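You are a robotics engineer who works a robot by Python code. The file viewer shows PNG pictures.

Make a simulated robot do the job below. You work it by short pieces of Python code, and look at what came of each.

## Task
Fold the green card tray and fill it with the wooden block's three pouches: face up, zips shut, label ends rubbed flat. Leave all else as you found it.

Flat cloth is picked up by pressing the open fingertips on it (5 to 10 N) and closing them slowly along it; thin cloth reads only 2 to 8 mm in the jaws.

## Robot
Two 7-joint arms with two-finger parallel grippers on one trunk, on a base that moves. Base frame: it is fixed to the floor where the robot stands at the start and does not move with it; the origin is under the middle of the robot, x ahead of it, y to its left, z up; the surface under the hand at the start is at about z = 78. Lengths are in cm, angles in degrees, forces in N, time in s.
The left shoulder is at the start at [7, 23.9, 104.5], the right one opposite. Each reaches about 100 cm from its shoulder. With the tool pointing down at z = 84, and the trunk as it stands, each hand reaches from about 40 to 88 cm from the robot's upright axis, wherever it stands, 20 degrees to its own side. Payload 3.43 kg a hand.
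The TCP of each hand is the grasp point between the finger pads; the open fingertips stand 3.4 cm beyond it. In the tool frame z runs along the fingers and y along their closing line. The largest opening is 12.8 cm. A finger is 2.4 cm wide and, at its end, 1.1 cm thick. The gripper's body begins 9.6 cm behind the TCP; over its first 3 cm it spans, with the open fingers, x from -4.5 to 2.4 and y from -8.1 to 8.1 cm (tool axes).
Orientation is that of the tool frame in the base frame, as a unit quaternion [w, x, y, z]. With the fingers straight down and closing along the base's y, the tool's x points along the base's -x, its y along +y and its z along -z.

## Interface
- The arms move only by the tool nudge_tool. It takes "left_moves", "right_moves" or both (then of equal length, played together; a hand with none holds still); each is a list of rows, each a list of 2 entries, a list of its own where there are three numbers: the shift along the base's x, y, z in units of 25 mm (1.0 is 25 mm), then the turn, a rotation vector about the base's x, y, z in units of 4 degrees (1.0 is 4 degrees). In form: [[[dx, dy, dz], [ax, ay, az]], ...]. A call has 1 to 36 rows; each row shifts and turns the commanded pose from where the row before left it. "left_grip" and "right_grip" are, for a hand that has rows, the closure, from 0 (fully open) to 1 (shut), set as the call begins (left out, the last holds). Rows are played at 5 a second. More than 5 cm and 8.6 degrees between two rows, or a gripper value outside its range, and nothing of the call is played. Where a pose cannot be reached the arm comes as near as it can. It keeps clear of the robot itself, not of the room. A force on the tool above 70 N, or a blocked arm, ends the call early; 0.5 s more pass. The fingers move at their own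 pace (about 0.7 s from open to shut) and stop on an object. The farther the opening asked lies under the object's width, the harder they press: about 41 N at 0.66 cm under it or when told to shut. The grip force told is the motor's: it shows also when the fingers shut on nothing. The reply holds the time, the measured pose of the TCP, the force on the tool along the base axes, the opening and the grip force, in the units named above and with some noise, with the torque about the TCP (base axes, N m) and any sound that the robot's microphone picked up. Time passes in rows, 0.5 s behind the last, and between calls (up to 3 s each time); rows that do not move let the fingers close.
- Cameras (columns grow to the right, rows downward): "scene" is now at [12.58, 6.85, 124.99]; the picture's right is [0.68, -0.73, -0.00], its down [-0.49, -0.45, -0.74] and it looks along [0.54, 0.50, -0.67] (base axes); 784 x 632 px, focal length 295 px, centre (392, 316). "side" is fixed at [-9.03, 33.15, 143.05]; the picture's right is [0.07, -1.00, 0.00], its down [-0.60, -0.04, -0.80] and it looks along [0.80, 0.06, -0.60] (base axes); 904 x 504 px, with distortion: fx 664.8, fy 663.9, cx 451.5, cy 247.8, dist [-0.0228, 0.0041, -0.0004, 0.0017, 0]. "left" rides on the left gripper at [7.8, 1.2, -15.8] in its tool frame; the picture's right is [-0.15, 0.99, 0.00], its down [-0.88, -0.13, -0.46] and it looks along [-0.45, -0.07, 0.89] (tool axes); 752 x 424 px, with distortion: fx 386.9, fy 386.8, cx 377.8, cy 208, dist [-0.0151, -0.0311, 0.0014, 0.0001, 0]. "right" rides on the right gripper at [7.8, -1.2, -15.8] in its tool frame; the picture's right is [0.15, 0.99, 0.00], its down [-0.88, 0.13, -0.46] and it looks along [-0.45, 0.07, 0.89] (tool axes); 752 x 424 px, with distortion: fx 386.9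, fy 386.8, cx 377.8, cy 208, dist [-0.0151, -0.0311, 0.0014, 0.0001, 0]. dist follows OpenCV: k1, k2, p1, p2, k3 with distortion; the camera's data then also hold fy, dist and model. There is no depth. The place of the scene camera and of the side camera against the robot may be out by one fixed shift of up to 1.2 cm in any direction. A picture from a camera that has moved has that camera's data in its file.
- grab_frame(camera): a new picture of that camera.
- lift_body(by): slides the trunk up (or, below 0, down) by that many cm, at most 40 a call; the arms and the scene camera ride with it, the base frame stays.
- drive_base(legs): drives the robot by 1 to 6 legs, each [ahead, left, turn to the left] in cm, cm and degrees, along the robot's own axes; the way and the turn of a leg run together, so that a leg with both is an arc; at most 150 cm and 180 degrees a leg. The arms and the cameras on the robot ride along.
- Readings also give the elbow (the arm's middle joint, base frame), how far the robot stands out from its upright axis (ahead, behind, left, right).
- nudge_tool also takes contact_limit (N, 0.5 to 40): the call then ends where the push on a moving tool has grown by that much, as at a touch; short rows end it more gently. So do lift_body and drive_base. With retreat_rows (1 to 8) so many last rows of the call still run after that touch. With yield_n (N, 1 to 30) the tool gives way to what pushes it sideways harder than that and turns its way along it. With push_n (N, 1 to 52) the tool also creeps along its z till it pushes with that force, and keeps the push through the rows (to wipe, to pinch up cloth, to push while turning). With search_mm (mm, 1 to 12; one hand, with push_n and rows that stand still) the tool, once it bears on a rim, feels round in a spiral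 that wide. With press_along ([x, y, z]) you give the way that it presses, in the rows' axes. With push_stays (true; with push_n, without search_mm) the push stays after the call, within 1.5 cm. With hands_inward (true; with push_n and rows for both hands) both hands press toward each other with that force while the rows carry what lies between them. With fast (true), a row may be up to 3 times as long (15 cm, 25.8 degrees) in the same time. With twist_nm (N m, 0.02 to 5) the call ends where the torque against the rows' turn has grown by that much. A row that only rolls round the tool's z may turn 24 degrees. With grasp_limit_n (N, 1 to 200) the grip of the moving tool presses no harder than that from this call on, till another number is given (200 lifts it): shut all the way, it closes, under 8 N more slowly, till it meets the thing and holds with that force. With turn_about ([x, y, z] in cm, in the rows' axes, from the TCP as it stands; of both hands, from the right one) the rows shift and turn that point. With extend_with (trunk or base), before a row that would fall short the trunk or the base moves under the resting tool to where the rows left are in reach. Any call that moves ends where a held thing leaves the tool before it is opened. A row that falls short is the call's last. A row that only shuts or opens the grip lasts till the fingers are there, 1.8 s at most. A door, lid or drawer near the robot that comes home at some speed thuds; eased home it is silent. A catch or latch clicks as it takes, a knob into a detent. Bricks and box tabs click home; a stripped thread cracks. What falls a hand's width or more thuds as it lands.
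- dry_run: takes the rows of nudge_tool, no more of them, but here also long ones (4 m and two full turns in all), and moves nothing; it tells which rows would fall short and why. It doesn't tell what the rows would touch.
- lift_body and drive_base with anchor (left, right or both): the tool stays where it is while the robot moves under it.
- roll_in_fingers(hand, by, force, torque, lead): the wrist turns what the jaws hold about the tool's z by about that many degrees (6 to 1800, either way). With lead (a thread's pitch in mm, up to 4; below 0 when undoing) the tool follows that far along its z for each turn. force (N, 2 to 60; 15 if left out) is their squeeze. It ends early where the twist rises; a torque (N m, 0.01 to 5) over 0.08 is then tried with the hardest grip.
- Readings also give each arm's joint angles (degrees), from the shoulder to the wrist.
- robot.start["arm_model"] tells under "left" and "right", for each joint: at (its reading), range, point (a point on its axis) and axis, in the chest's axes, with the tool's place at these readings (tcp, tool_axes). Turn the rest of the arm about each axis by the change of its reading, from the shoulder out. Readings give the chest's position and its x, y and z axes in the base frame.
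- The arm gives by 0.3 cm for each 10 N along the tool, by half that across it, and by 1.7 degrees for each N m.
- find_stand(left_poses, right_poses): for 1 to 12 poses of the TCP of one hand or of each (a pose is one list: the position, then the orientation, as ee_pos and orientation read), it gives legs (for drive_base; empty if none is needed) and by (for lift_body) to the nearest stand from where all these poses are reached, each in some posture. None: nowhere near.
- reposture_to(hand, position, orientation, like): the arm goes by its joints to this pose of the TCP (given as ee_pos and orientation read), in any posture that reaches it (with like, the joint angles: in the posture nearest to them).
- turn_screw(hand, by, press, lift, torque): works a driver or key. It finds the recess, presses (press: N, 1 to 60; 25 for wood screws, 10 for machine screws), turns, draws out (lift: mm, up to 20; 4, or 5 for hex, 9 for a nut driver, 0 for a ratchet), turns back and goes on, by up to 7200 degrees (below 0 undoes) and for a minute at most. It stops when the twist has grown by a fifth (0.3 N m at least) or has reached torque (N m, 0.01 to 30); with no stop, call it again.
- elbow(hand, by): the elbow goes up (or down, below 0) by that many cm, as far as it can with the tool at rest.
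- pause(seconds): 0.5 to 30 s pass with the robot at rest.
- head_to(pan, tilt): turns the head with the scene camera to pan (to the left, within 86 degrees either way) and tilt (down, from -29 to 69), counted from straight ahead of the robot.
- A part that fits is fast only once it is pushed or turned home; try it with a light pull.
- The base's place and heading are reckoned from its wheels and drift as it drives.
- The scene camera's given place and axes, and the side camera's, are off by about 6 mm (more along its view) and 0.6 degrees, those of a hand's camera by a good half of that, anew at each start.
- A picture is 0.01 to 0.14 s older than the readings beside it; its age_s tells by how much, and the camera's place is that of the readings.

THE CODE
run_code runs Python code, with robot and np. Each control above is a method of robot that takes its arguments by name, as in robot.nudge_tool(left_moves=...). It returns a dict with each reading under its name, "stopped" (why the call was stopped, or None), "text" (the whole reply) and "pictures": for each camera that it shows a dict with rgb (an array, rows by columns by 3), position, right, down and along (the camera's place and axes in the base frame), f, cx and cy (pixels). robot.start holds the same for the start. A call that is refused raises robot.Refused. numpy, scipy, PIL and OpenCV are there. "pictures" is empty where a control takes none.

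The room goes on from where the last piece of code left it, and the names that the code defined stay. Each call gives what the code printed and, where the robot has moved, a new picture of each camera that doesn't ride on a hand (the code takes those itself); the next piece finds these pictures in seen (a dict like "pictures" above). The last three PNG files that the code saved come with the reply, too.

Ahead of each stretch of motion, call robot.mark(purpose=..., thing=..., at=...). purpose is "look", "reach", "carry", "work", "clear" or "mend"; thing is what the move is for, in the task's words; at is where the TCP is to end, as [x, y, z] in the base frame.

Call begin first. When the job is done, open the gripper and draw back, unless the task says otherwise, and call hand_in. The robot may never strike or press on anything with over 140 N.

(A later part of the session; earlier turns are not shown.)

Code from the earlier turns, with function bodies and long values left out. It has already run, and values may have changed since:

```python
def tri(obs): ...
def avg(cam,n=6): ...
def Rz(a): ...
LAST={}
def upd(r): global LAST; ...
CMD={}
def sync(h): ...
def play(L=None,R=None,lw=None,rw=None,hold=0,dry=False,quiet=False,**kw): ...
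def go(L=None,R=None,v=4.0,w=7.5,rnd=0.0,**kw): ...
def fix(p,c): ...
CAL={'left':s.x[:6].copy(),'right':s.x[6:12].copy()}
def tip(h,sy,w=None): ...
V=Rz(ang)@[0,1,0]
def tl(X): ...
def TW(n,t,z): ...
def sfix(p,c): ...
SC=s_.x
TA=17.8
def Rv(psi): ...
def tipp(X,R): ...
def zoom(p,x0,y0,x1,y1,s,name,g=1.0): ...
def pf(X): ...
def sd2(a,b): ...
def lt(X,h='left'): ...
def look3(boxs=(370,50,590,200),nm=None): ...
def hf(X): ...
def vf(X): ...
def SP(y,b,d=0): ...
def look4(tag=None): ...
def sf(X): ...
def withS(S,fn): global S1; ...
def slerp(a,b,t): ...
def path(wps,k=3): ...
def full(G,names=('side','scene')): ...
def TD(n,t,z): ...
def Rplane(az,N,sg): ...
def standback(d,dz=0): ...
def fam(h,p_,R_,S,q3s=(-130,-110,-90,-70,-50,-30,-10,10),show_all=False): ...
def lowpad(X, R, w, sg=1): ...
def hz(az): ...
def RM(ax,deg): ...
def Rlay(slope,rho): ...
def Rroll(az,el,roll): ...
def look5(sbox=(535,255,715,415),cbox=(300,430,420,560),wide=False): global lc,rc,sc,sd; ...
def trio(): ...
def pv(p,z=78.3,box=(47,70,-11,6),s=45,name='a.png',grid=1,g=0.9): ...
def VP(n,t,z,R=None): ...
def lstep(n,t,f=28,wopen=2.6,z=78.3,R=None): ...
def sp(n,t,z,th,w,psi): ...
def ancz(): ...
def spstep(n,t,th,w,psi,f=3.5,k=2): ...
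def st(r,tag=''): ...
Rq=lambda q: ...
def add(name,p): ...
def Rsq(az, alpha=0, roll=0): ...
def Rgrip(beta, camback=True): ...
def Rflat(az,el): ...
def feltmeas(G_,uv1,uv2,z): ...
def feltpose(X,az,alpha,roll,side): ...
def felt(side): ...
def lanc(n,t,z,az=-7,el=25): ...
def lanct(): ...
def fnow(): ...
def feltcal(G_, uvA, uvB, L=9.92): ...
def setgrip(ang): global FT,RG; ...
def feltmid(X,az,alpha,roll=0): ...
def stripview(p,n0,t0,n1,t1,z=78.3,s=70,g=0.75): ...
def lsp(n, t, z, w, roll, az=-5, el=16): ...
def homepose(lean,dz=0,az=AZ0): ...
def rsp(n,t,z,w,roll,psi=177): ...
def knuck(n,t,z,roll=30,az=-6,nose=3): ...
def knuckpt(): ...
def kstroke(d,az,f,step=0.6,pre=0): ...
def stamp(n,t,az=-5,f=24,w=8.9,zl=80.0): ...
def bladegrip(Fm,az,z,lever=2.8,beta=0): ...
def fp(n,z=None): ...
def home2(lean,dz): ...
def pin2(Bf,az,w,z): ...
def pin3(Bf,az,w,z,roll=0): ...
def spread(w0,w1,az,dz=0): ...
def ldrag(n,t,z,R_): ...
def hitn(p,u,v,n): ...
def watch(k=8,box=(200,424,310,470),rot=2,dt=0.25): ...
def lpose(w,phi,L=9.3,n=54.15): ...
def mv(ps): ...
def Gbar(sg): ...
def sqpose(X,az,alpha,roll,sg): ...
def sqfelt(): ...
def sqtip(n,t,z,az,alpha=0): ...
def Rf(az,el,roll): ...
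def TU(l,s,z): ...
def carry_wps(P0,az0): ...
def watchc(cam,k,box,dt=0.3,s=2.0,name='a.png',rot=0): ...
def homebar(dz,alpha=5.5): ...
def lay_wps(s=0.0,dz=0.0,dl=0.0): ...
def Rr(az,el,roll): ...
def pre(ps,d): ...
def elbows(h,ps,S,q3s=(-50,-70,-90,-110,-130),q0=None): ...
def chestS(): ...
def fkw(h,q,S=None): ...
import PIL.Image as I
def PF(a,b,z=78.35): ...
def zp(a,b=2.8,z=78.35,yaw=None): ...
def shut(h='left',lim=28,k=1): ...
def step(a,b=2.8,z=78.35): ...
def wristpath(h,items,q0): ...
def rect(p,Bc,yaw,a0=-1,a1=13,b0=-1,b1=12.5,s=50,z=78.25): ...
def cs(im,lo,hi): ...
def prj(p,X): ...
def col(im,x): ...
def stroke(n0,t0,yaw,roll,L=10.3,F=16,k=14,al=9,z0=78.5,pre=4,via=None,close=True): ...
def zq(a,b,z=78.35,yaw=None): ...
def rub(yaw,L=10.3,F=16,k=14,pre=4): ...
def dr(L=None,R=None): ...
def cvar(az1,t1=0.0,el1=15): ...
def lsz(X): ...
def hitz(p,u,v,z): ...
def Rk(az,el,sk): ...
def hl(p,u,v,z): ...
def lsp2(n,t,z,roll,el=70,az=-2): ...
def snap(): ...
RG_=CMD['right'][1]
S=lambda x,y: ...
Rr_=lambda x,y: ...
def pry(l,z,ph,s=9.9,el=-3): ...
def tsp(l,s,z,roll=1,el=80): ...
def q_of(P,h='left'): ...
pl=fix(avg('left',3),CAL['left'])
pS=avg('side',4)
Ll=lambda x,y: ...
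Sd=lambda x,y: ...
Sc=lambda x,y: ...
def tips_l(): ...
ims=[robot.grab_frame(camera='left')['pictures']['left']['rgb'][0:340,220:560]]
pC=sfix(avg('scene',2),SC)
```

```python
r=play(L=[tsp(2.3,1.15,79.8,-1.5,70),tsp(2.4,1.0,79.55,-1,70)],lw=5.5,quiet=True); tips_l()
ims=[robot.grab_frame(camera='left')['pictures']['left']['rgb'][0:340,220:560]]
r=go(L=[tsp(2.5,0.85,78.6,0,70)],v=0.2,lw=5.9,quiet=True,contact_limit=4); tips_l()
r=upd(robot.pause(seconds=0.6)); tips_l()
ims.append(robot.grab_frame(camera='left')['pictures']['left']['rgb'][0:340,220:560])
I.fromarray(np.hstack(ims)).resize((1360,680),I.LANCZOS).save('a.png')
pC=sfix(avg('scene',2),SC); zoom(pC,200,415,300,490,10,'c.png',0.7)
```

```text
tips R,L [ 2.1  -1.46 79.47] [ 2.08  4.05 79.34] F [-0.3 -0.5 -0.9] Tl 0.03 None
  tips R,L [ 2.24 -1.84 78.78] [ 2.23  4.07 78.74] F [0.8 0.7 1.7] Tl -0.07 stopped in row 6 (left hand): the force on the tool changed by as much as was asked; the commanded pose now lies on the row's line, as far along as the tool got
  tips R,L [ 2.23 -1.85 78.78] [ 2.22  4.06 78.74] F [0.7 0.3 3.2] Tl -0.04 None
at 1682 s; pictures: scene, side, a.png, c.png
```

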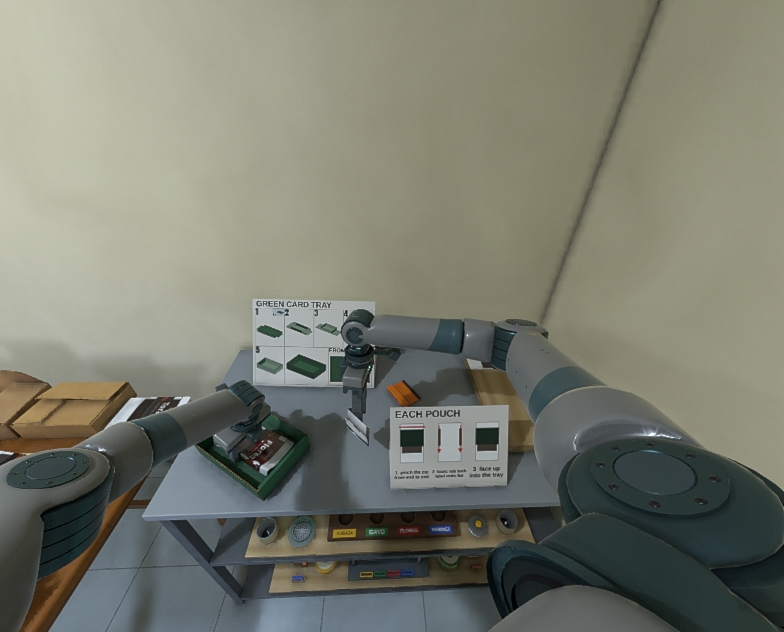

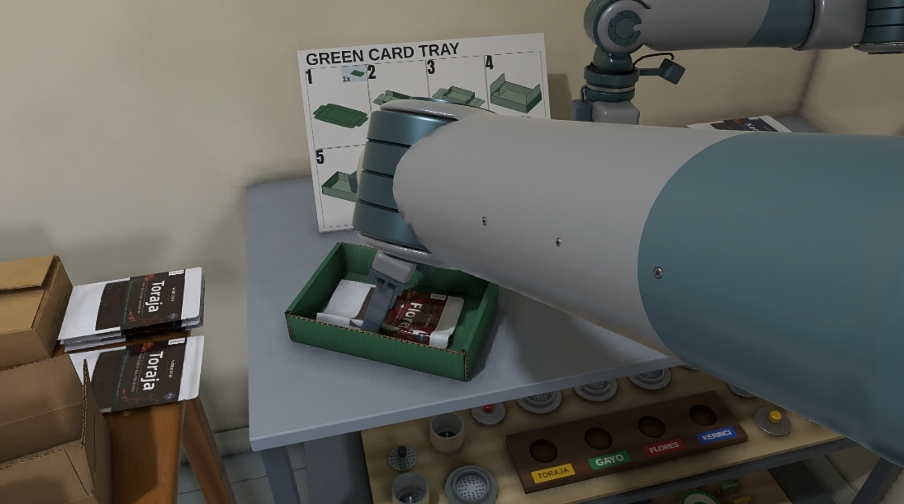

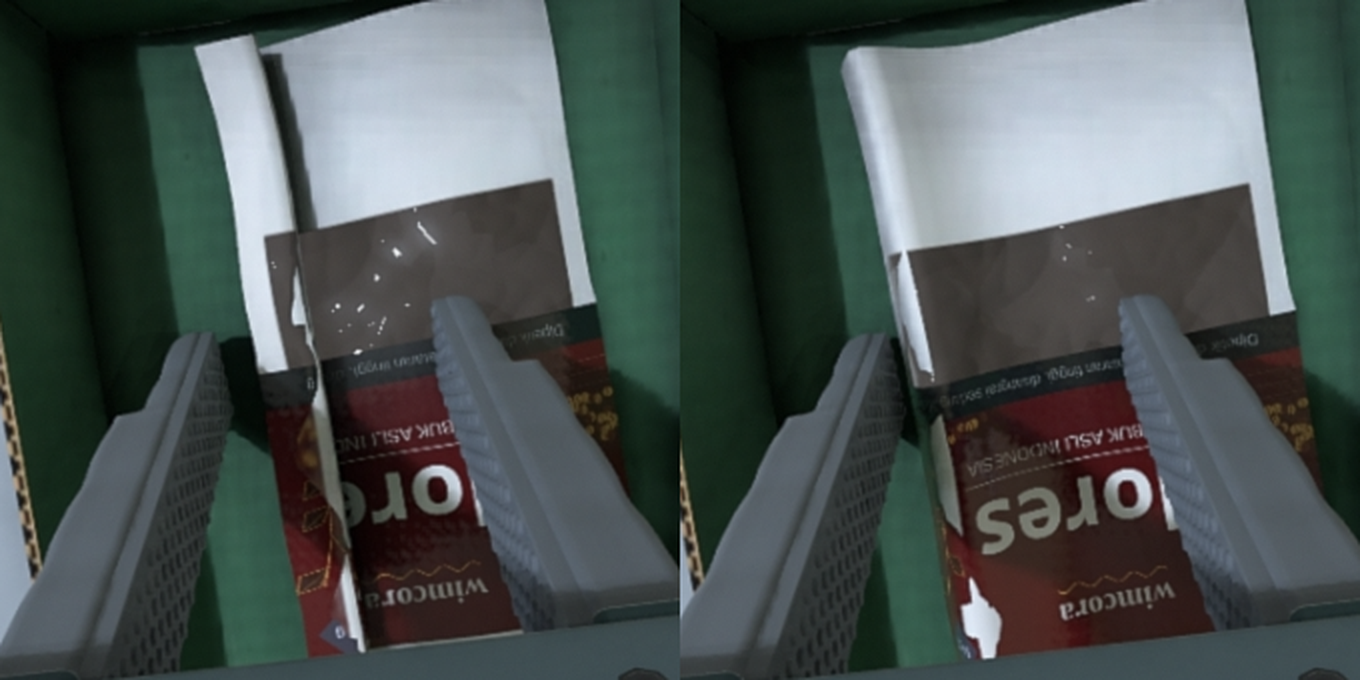

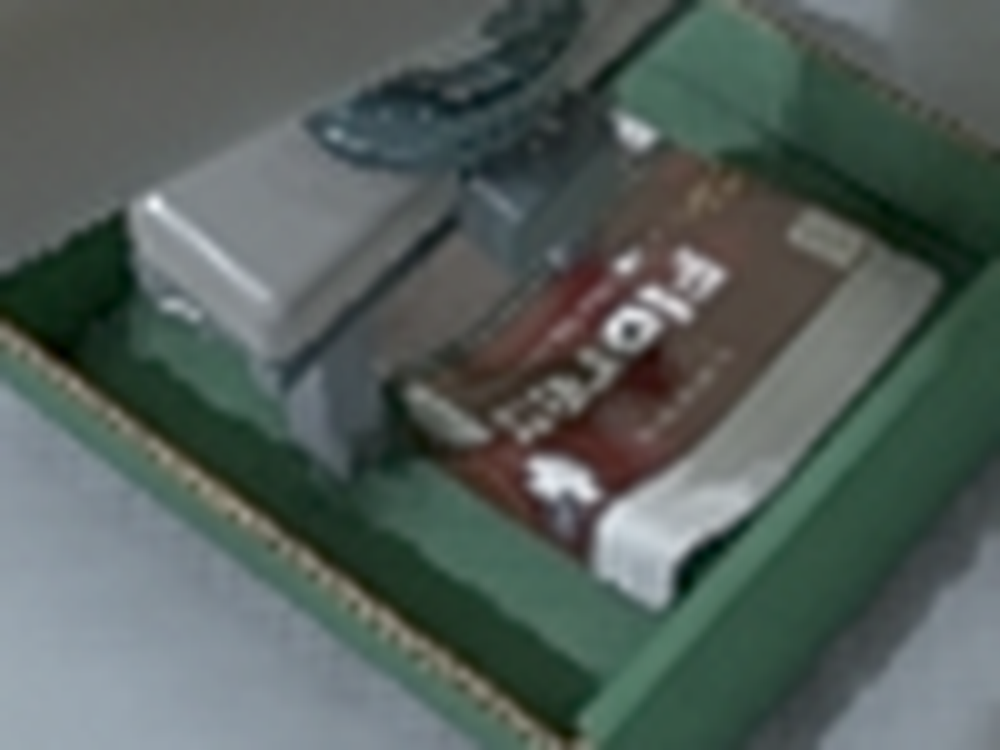

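```python
ims=[];ts=[]
for i in range(8):
    r=upd(robot.pause(seconds=0.5)); ts.append(r['clock'])
    ims.append(robot.grab_frame(camera='left')['pictures']['left']['rgb'][0:340,240:560])
print(ts)
I.fromarray(np.vstack([np.hstack(ims[:4]),np.hstack(ims[4:])])).save('a.png')
```

```text
[1685.7, 1686.8, 1687.8, 1688.8, 1689.8, 1690.7, 1691.7, 1692.8]
at 1693 s; pictures: scene, side, a.png
```

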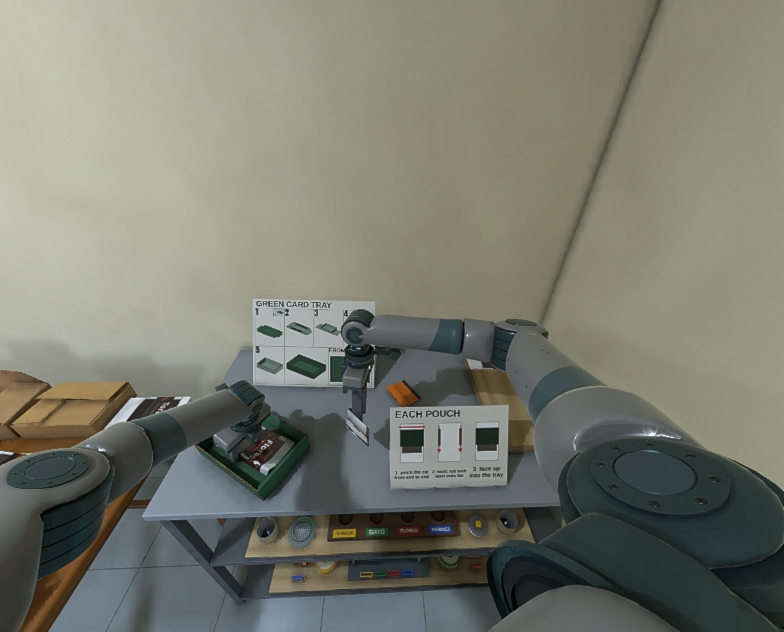

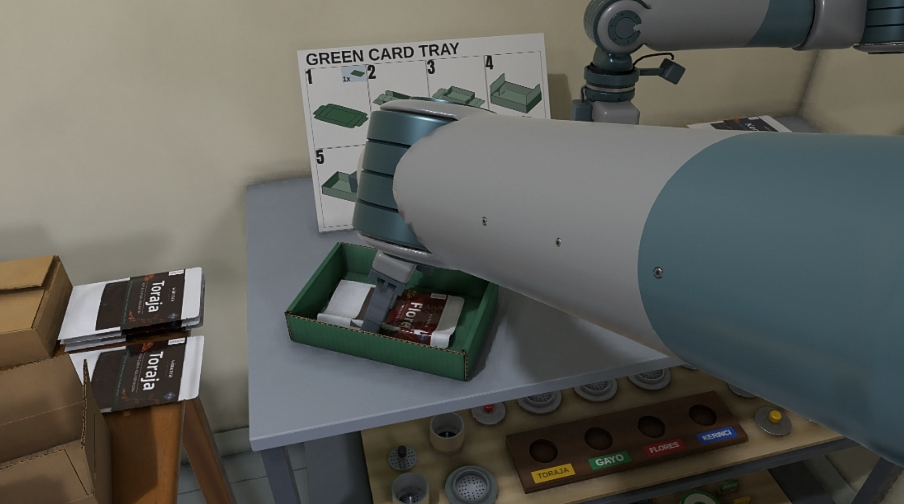

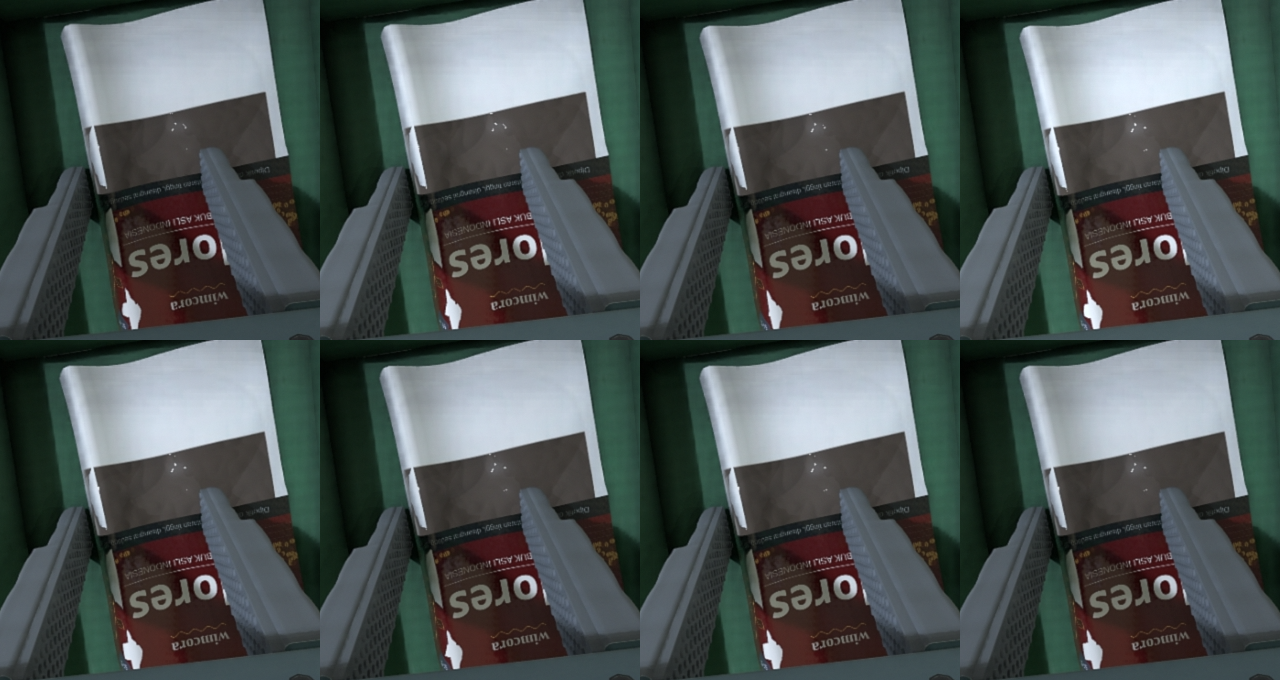

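```python
sync('left')
P=[tsp(2.4,0.85,79.6,0,70),tsp(2.4,0.85,80.7,0,70)]
r=go(L=P,v=0.3,quiet=True); tips_l()
r=upd(robot.pause(seconds=1.0))
pl=fix(avg('left',2),CAL['left']); pC=sfix(avg('scene',3),SC)
zoom(pl,260,0,560,340,3,'a.png',0.7)
zoom(pC,200,415,300,490,10,'c.png',0.7)
```

```text
tips R,L [ 2.39 -2.01 80.88] [ 2.36  3.87 80.92] F [ 0.   0.  -0.2] Tl -0.0 None
at 1701 s; pictures: scene, side, a.png, c.png
```

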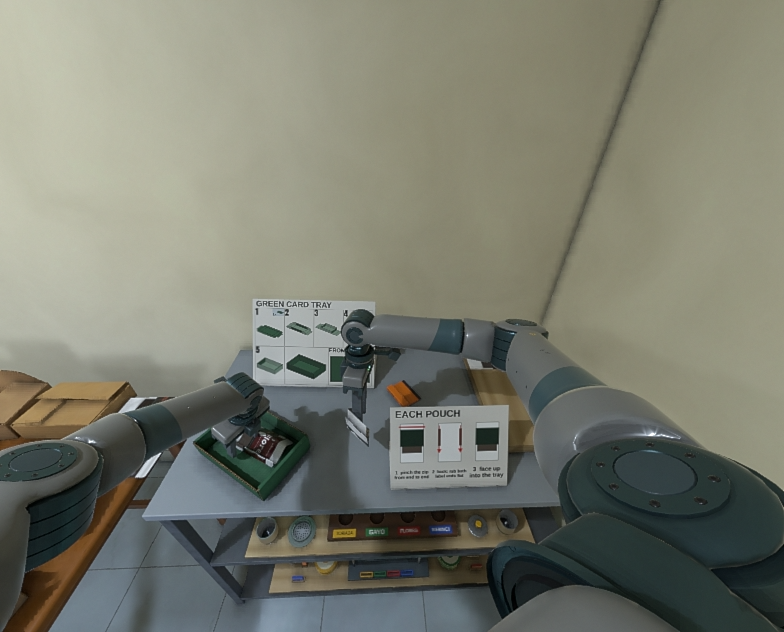

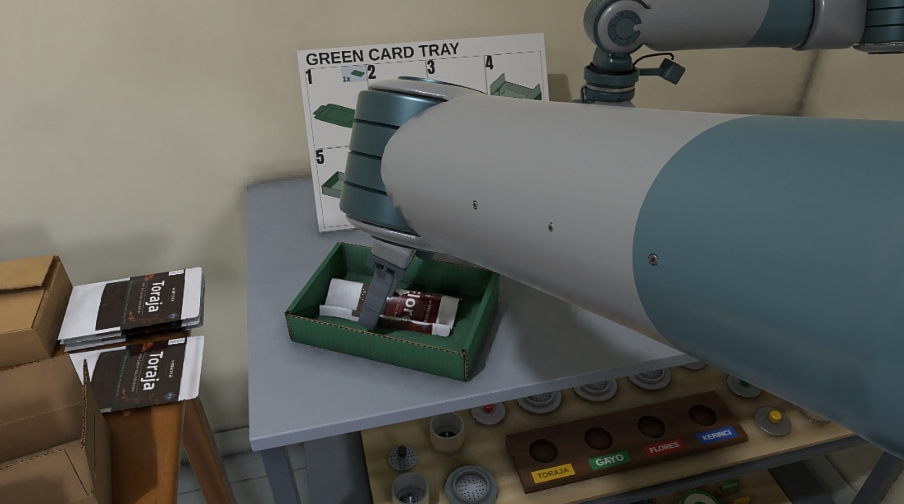

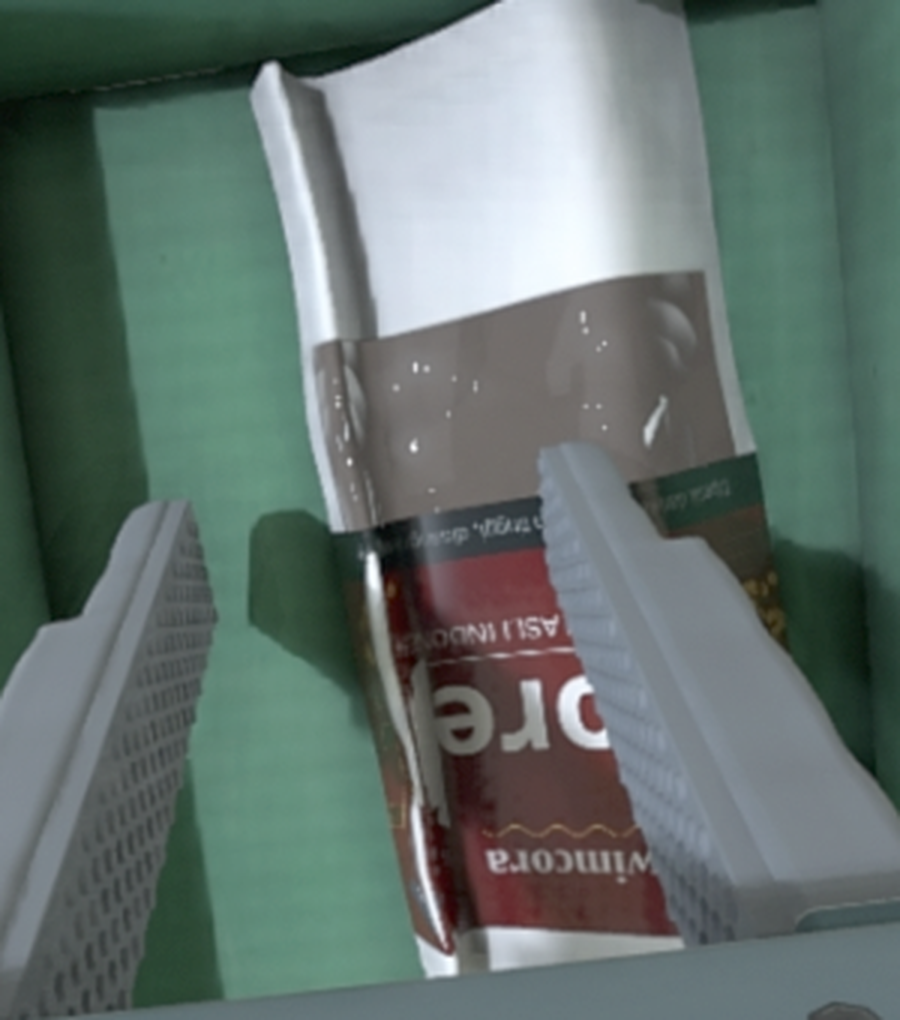

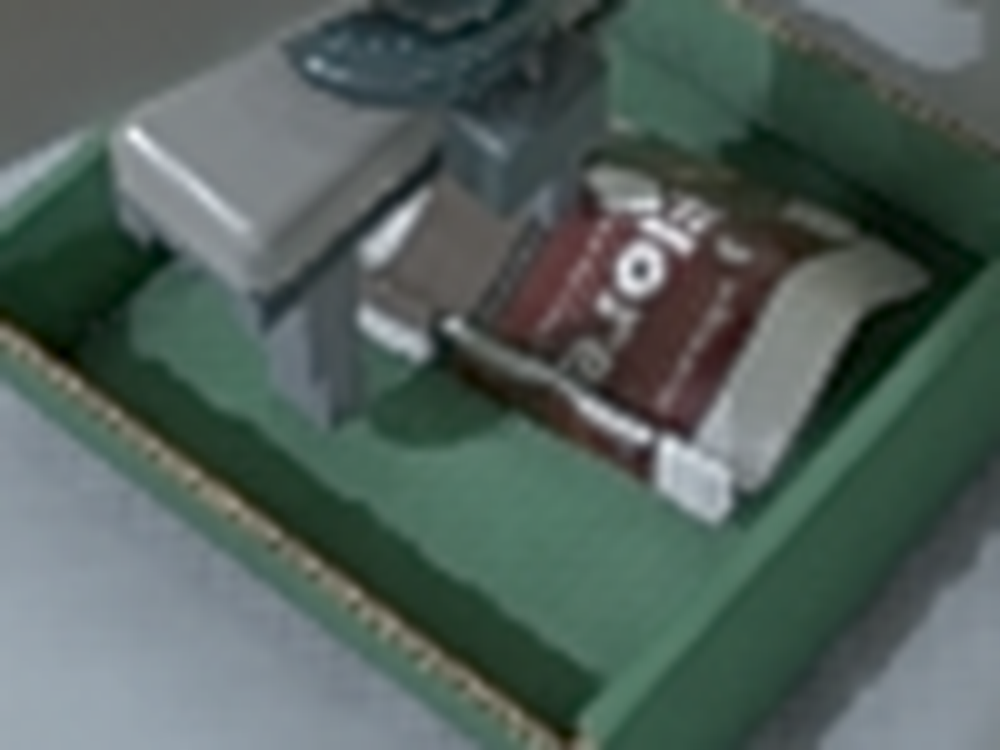

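```python
pr=fix(avg('right',2),CAL['right']); pS=avg('side',2); pC=sfix(avg('scene',4),SC)
zoom(pr,370,90,600,290,4,'a.png',0.7)
zoom(pC,330,395,390,455,14,'b.png',0.7)
print(np.round(Rz(TA).T@Rv(78),2)); print(np.round(Rz(TA).T@RG_,2))
Lp=[tsp(1,0.85,89,0,68),tipp(TW(60,16,95),Rf(20,40,270)),tipp(TW(50,5,92),Rf(-8,8,270))]
for psi in (28,):
    Rp_=[tipp(TW(69,-1,90),Rv(psi))]
    print(dr(L=Lp,R=Rp_))
    q_of(Lp); q=q_of(Rp_+[tipp(TW(69,-1,90),Rv(psi+a)) for a in (50,100,150,195)],'right')
print(robot.start['arm_model']['right']['joints'][6] if 'joints' in robot.start['arm_model']['right'] else robot.start['arm_model']['right'].keys())
```

```text
[[-0.21 -0.98  0.  ]
 [-0.98  0.21  0.  ]
 [ 0.    0.   -1.  ]]
[[-0.21 -0.97 -0.14]
 [-0.98  0.21  0.03]
 [ 0.    0.14 -0.99]]
every row is in reach
p0       [  80.   -3. -108.   59.   67.  -70.  -84.] e 0.00 mg 19 elbow [ 36.  30. 126.] wrist [ 65.  18. 114.]
p1       [  80.    9. -117.  115.   18.  -82.  -69.] e 0.00 mg 28 elbow [ 31.  38. 126.] wrist [ 41.   9. 112.]
p2       [  55.   19. -126.  118.  -51.  -75.  -73.] e 0.00 mg 20 elbow [ 19.  39. 109.] wrist [24.  9. 96.]
p0       [ 55.  43. -66. 102.  66. -94.  59.] e 0.00 mg 20 elbow [ 64. -34. 116.] wrist [ 69.  -1. 117.]
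p1       [ 59.  44. -71. 102.  68. -91.  11.] e 0.00 mg 23 elbow [ 65. -35. 118.] wrist [ 69.  -1. 117.]
p2       [ 62.  45. -77. 102.  70. -88. -38.] e 0.00 mg 26 elbow [ 66. -35. 120.] wrist [ 69.  -1. 117.]
p3       [ 66.  45. -81. 102.  72. -85. -87.] e 0.00 mg 29 elbow [ 66. -34. 121.] wrist [ 69.  -1. 117.]
p4       [  68.   46.  -86.  102.   73.  -83. -132.] e 0.00 mg 31 elbow [ 67. -34. 122.] wrist [ 69.  -1. 117.]
dict_keys(['at', 'range', 'point', 'axis', 'slides', 'tcp', 'tool_axes'])
at 1701 s; pictures: scene, side, a.png, b.png
```

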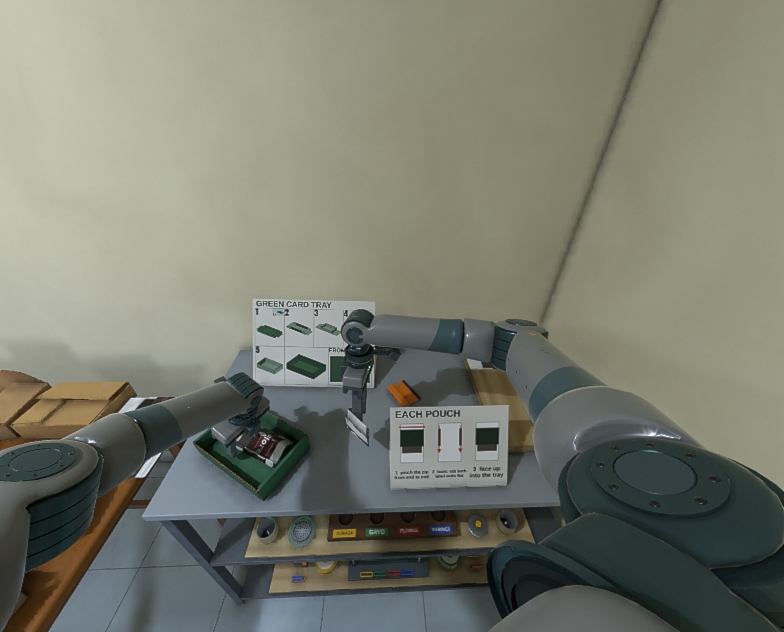

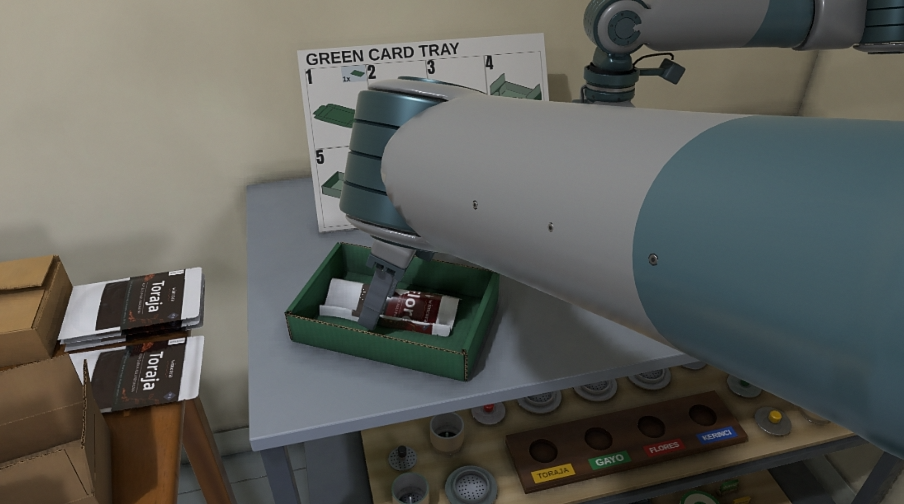

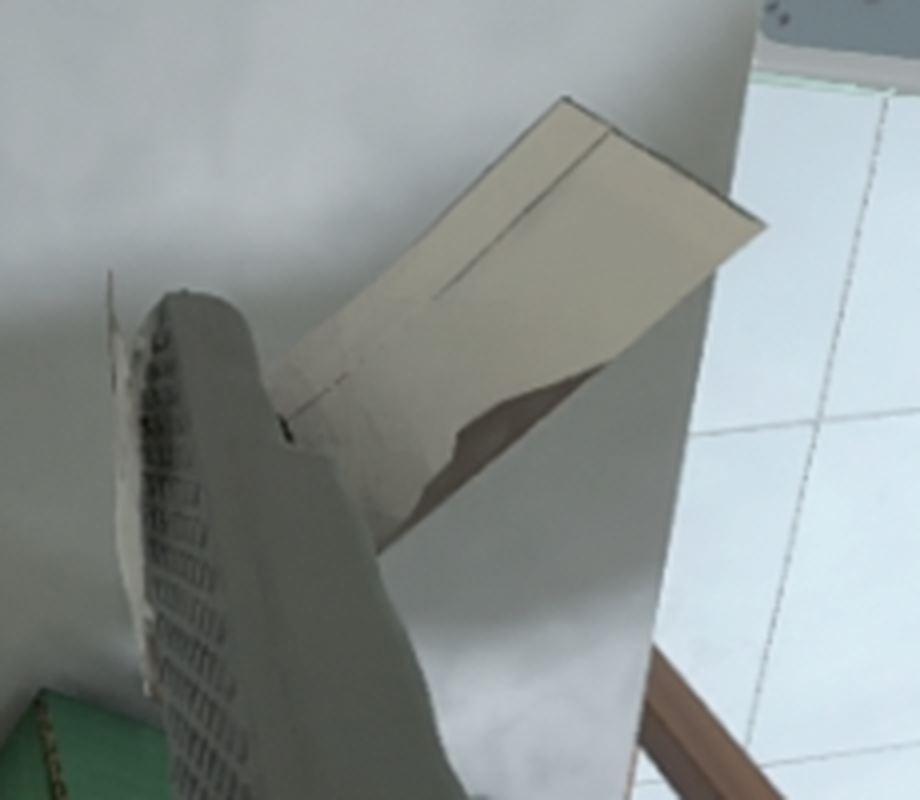

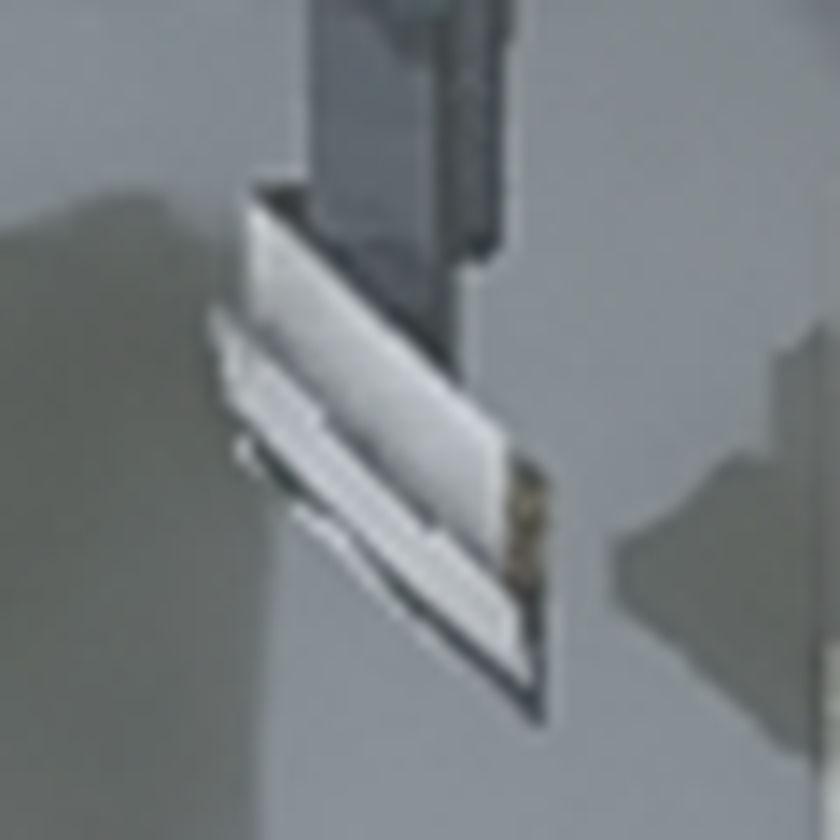

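```python
Lp=[tsp(1,0.85,89,0,68),tipp(TW(60,16,95),Rf(20,40,270)),tipp(TW(53,4.5,91.5),Rf(-8,6,270))]
Rp_=[tipp(TW(70,-1.5,90),Rv(28))]
robot.mark(purpose='mend',thing='Gayo pouch',at=list(Lp[-1][0]))
r=go(L=Lp,R=Rp_,v=2.6,w=6,rnd=3.0,lw=4.0,quiet=True); st(r)
pr,pl,pC,pS=snap()
I.fromarray(pl['rgb']).save('a.png'); I.fromarray(pr['rgb']).save('b.png')
zoom(pC,310,395,400,485,10,'c.png',0.7)
```

```text
1705.3 L w 3.99 g 0.0 F [-0.06  0.13  0.1 ] | R F [ 0.13 -0.25  0.  ] T [-0.   -0.01  0.02] [70.78 -2.66 89.98] [69.56 -0.36 90.  ] None
at 1706 s; pictures: scene, side, a.png, b.png, c.png
```

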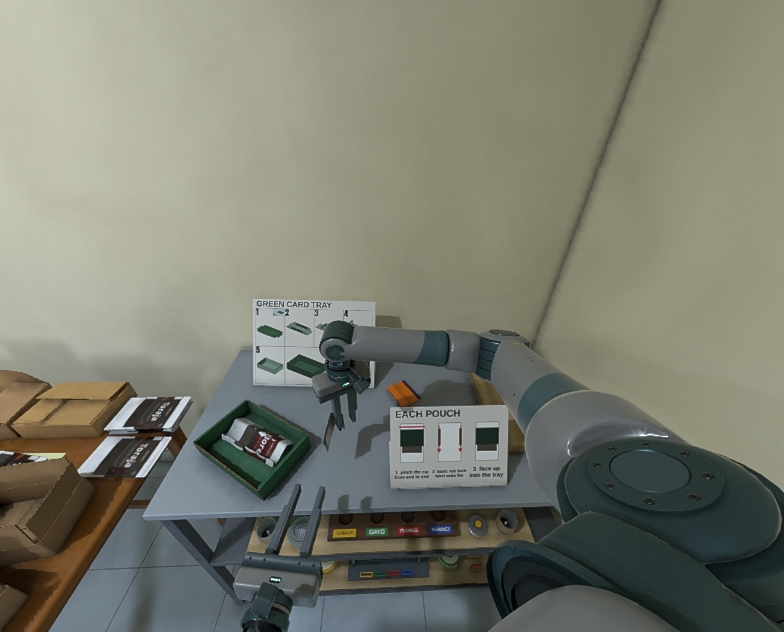

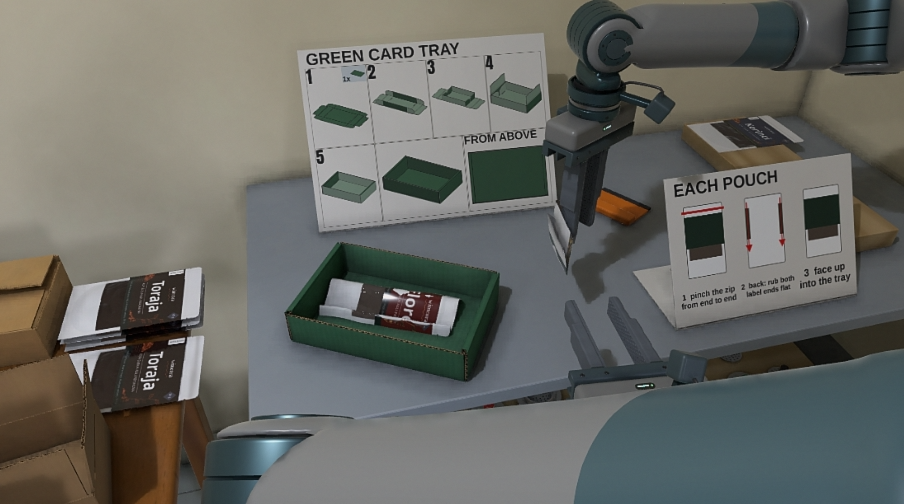

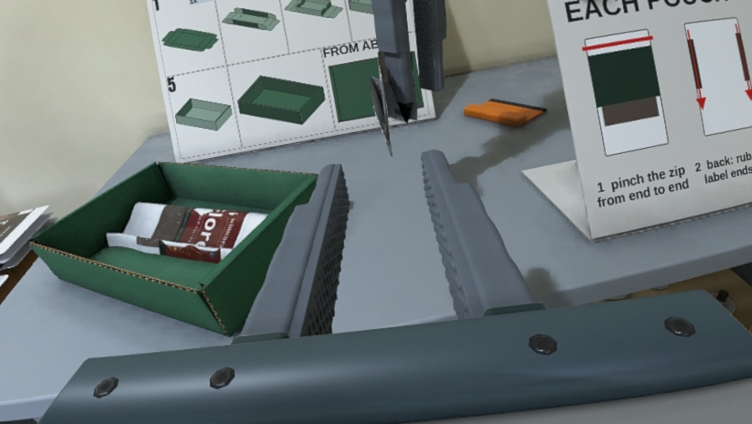

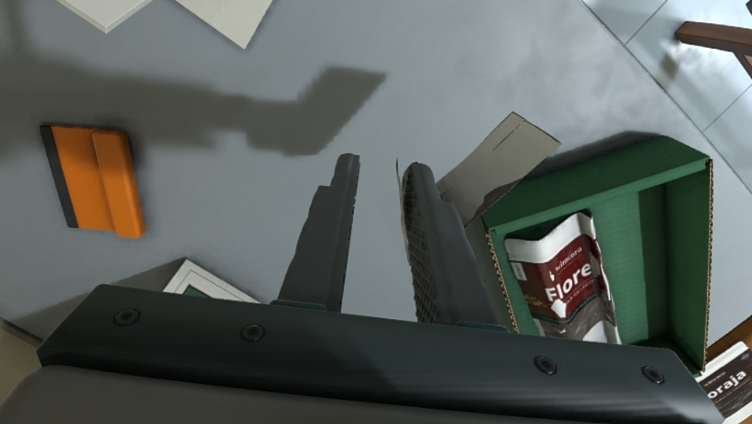

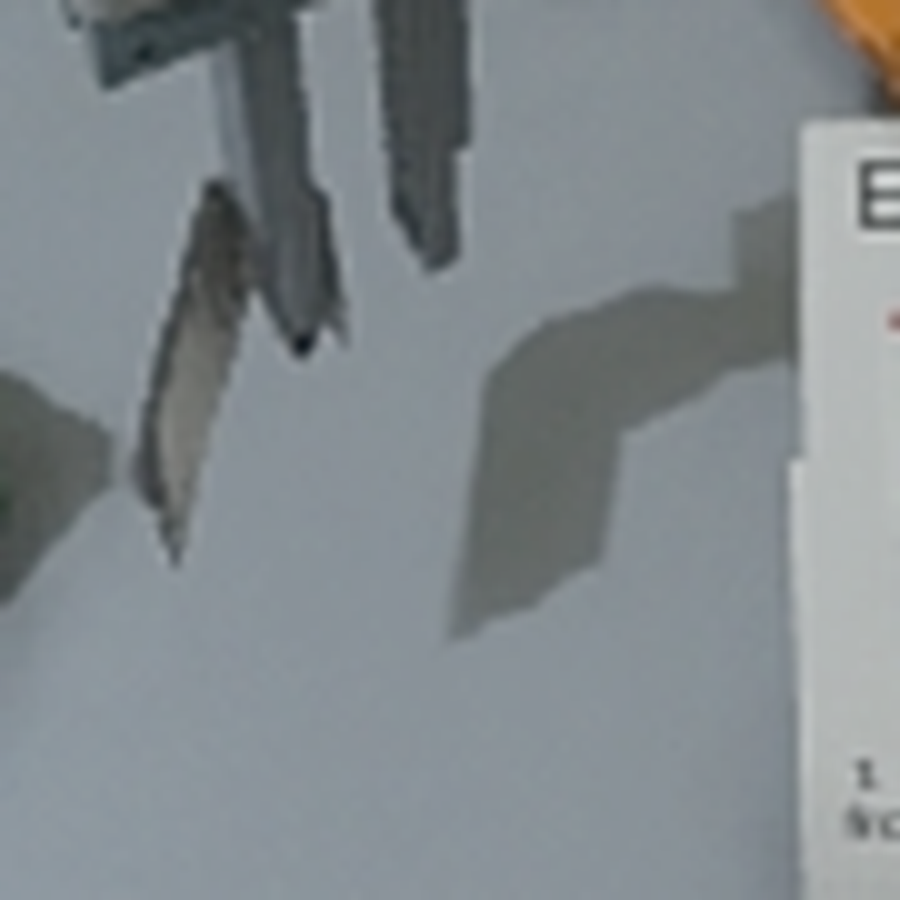

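```python
pl=fix(avg('left',4),CAL['left']); pS=avg('side',4); pr=fix(avg('right',2),CAL['right'])
zoom(pl,350,20,460,170,7,'a.png',0.55)
zoom(pS,530,170,620,290,8,'b.png',0.55)
zoom(pr,370,90,600,290,4,'c.png',0.6)
```

```text
at 1706 s; pictures: a.png, b.png, c.png
```

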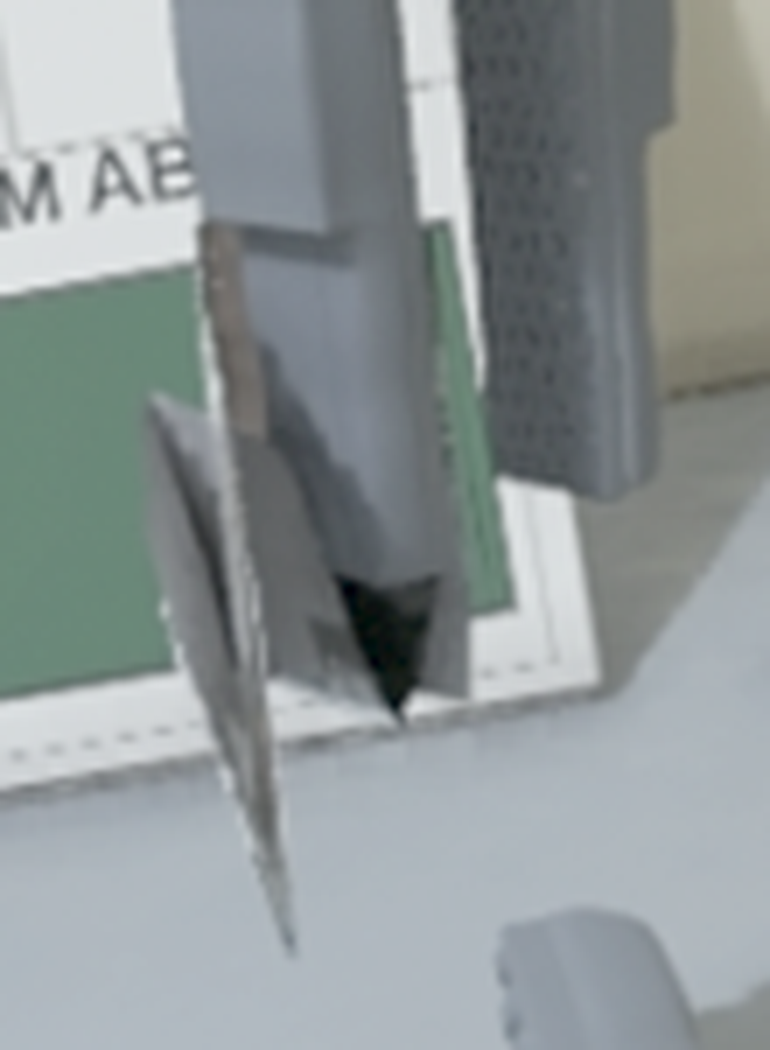

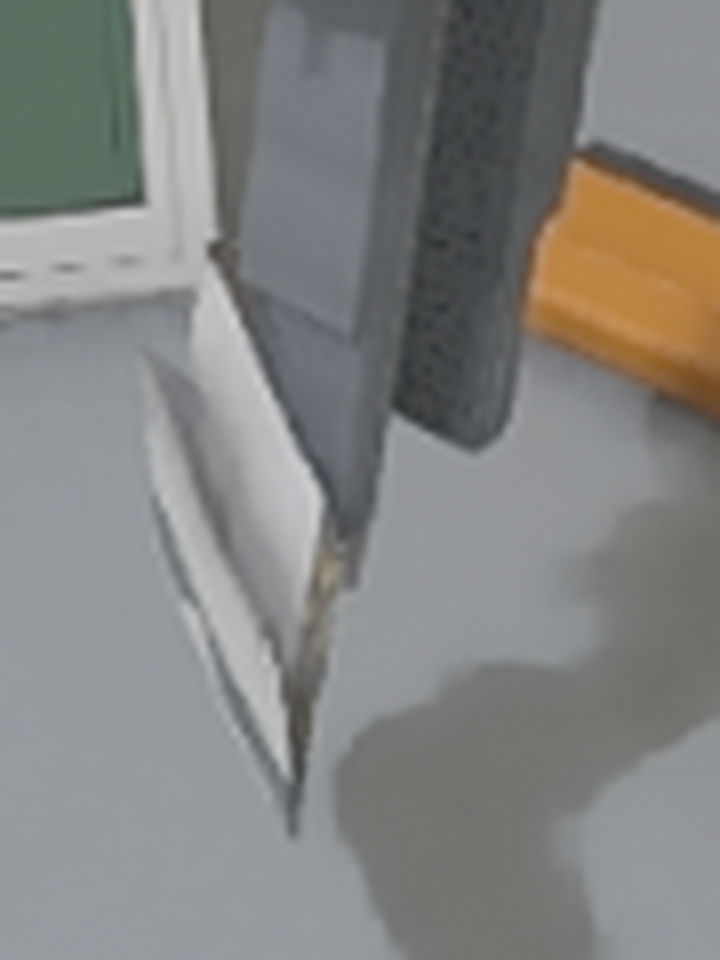

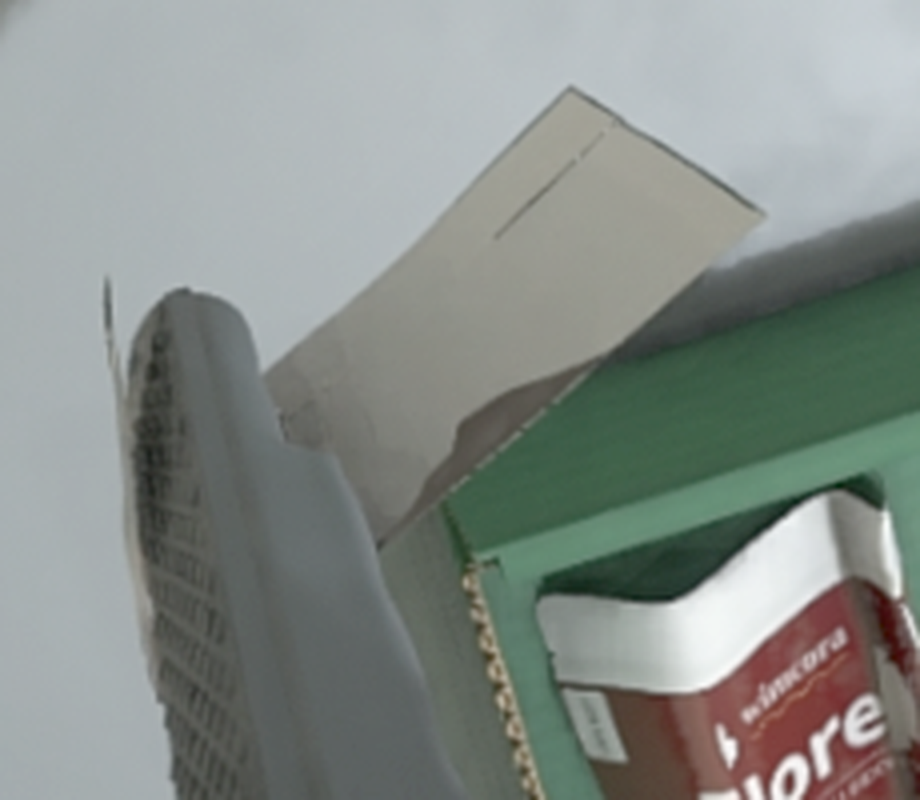

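```python
for nm,o in [('end top',[(pr,561.3,143.3),(pS,571.3,232.5)]),('end bottom',[(pr,512.8,112),(pl,391.7,156.7)]),('end bottom',[(pr,512.8,112),(pS,566.6,275)]),('kink top',[(pl,350+205/7,20+225/7),(pS,530+210/8,170+245/8)]),('kink top',[(pl,350+205/7,20+225/7),(pC,310+21.2,395+18)]),('zip edge at kink',[(pl,350+150/7,20+395/7),(pS,530+143/8,170+345/8)])]:
    X,e=tri(o); print(nm,tl(X).round(1),e)
print(tl(tip('right',1)),tl(tip('right',-1)),tl(tip('left',0)))
```

```text
end top [63.4  3.1 93.9] [0.55, 0.55]
end bottom [63.3  2.7 87.9] [0.1, 0.1]
end bottom [63.5  3.2 87.1] [0.32, 0.32]
kink top [71.6  2.  94. ] [0.57, 0.57]
kink top [69.1  1.7 94.8] [0.07, 0.07]
zip edge at kink [71.9  2.9 92. ] [0.54, 0.54]
[69.56 -0.36 90.  ] [70.78 -2.66 89.98] [52.78  4.59 91.56]
at 1706 s; pictures: none, as the robot has not moved
```

```python
RL=Rf(-8.5,3,270)
P=[tipp(TW(66.3,2.4,91.3),RL)]
print(dr(L=P))
robot.mark(purpose='mend',thing='Gayo pouch',at=list(P[-1][0]))
r=go(L=P,v=2.2,quiet=True); st(r)
r=play(L=[CMD['left']],hold=6,lw=0,grasp_limit_n=6,quiet=True); st(r)
pr,pl,pC,pS=snap()
zoom(pl,280,60,500,260,4,'a.png',0.7); zoom(pr,330,60,640,300,3,'b.png',0.7)
```

```text
every row is in reach
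 1707.7 L w 3.99 g 0.1 F [ 0.8  -0.78 -0.2 ] | R F [ 0.61 -0.4  -0.4 ] T [0.02 0.   0.  ] [70.75 -2.64 90.01] [69.53 -0.35 90.03] None
 1712.1 L w 0.22 g 6.2 F [0.66 0.1  0.2 ] | R F [0.09 0.29 0.1 ] T [-0.03  0.03 -0.02] [70.75 -2.66 90.  ] [69.53 -0.37 90.02] None
at 1713 s; pictures: scene, side, a.png, b.png
```

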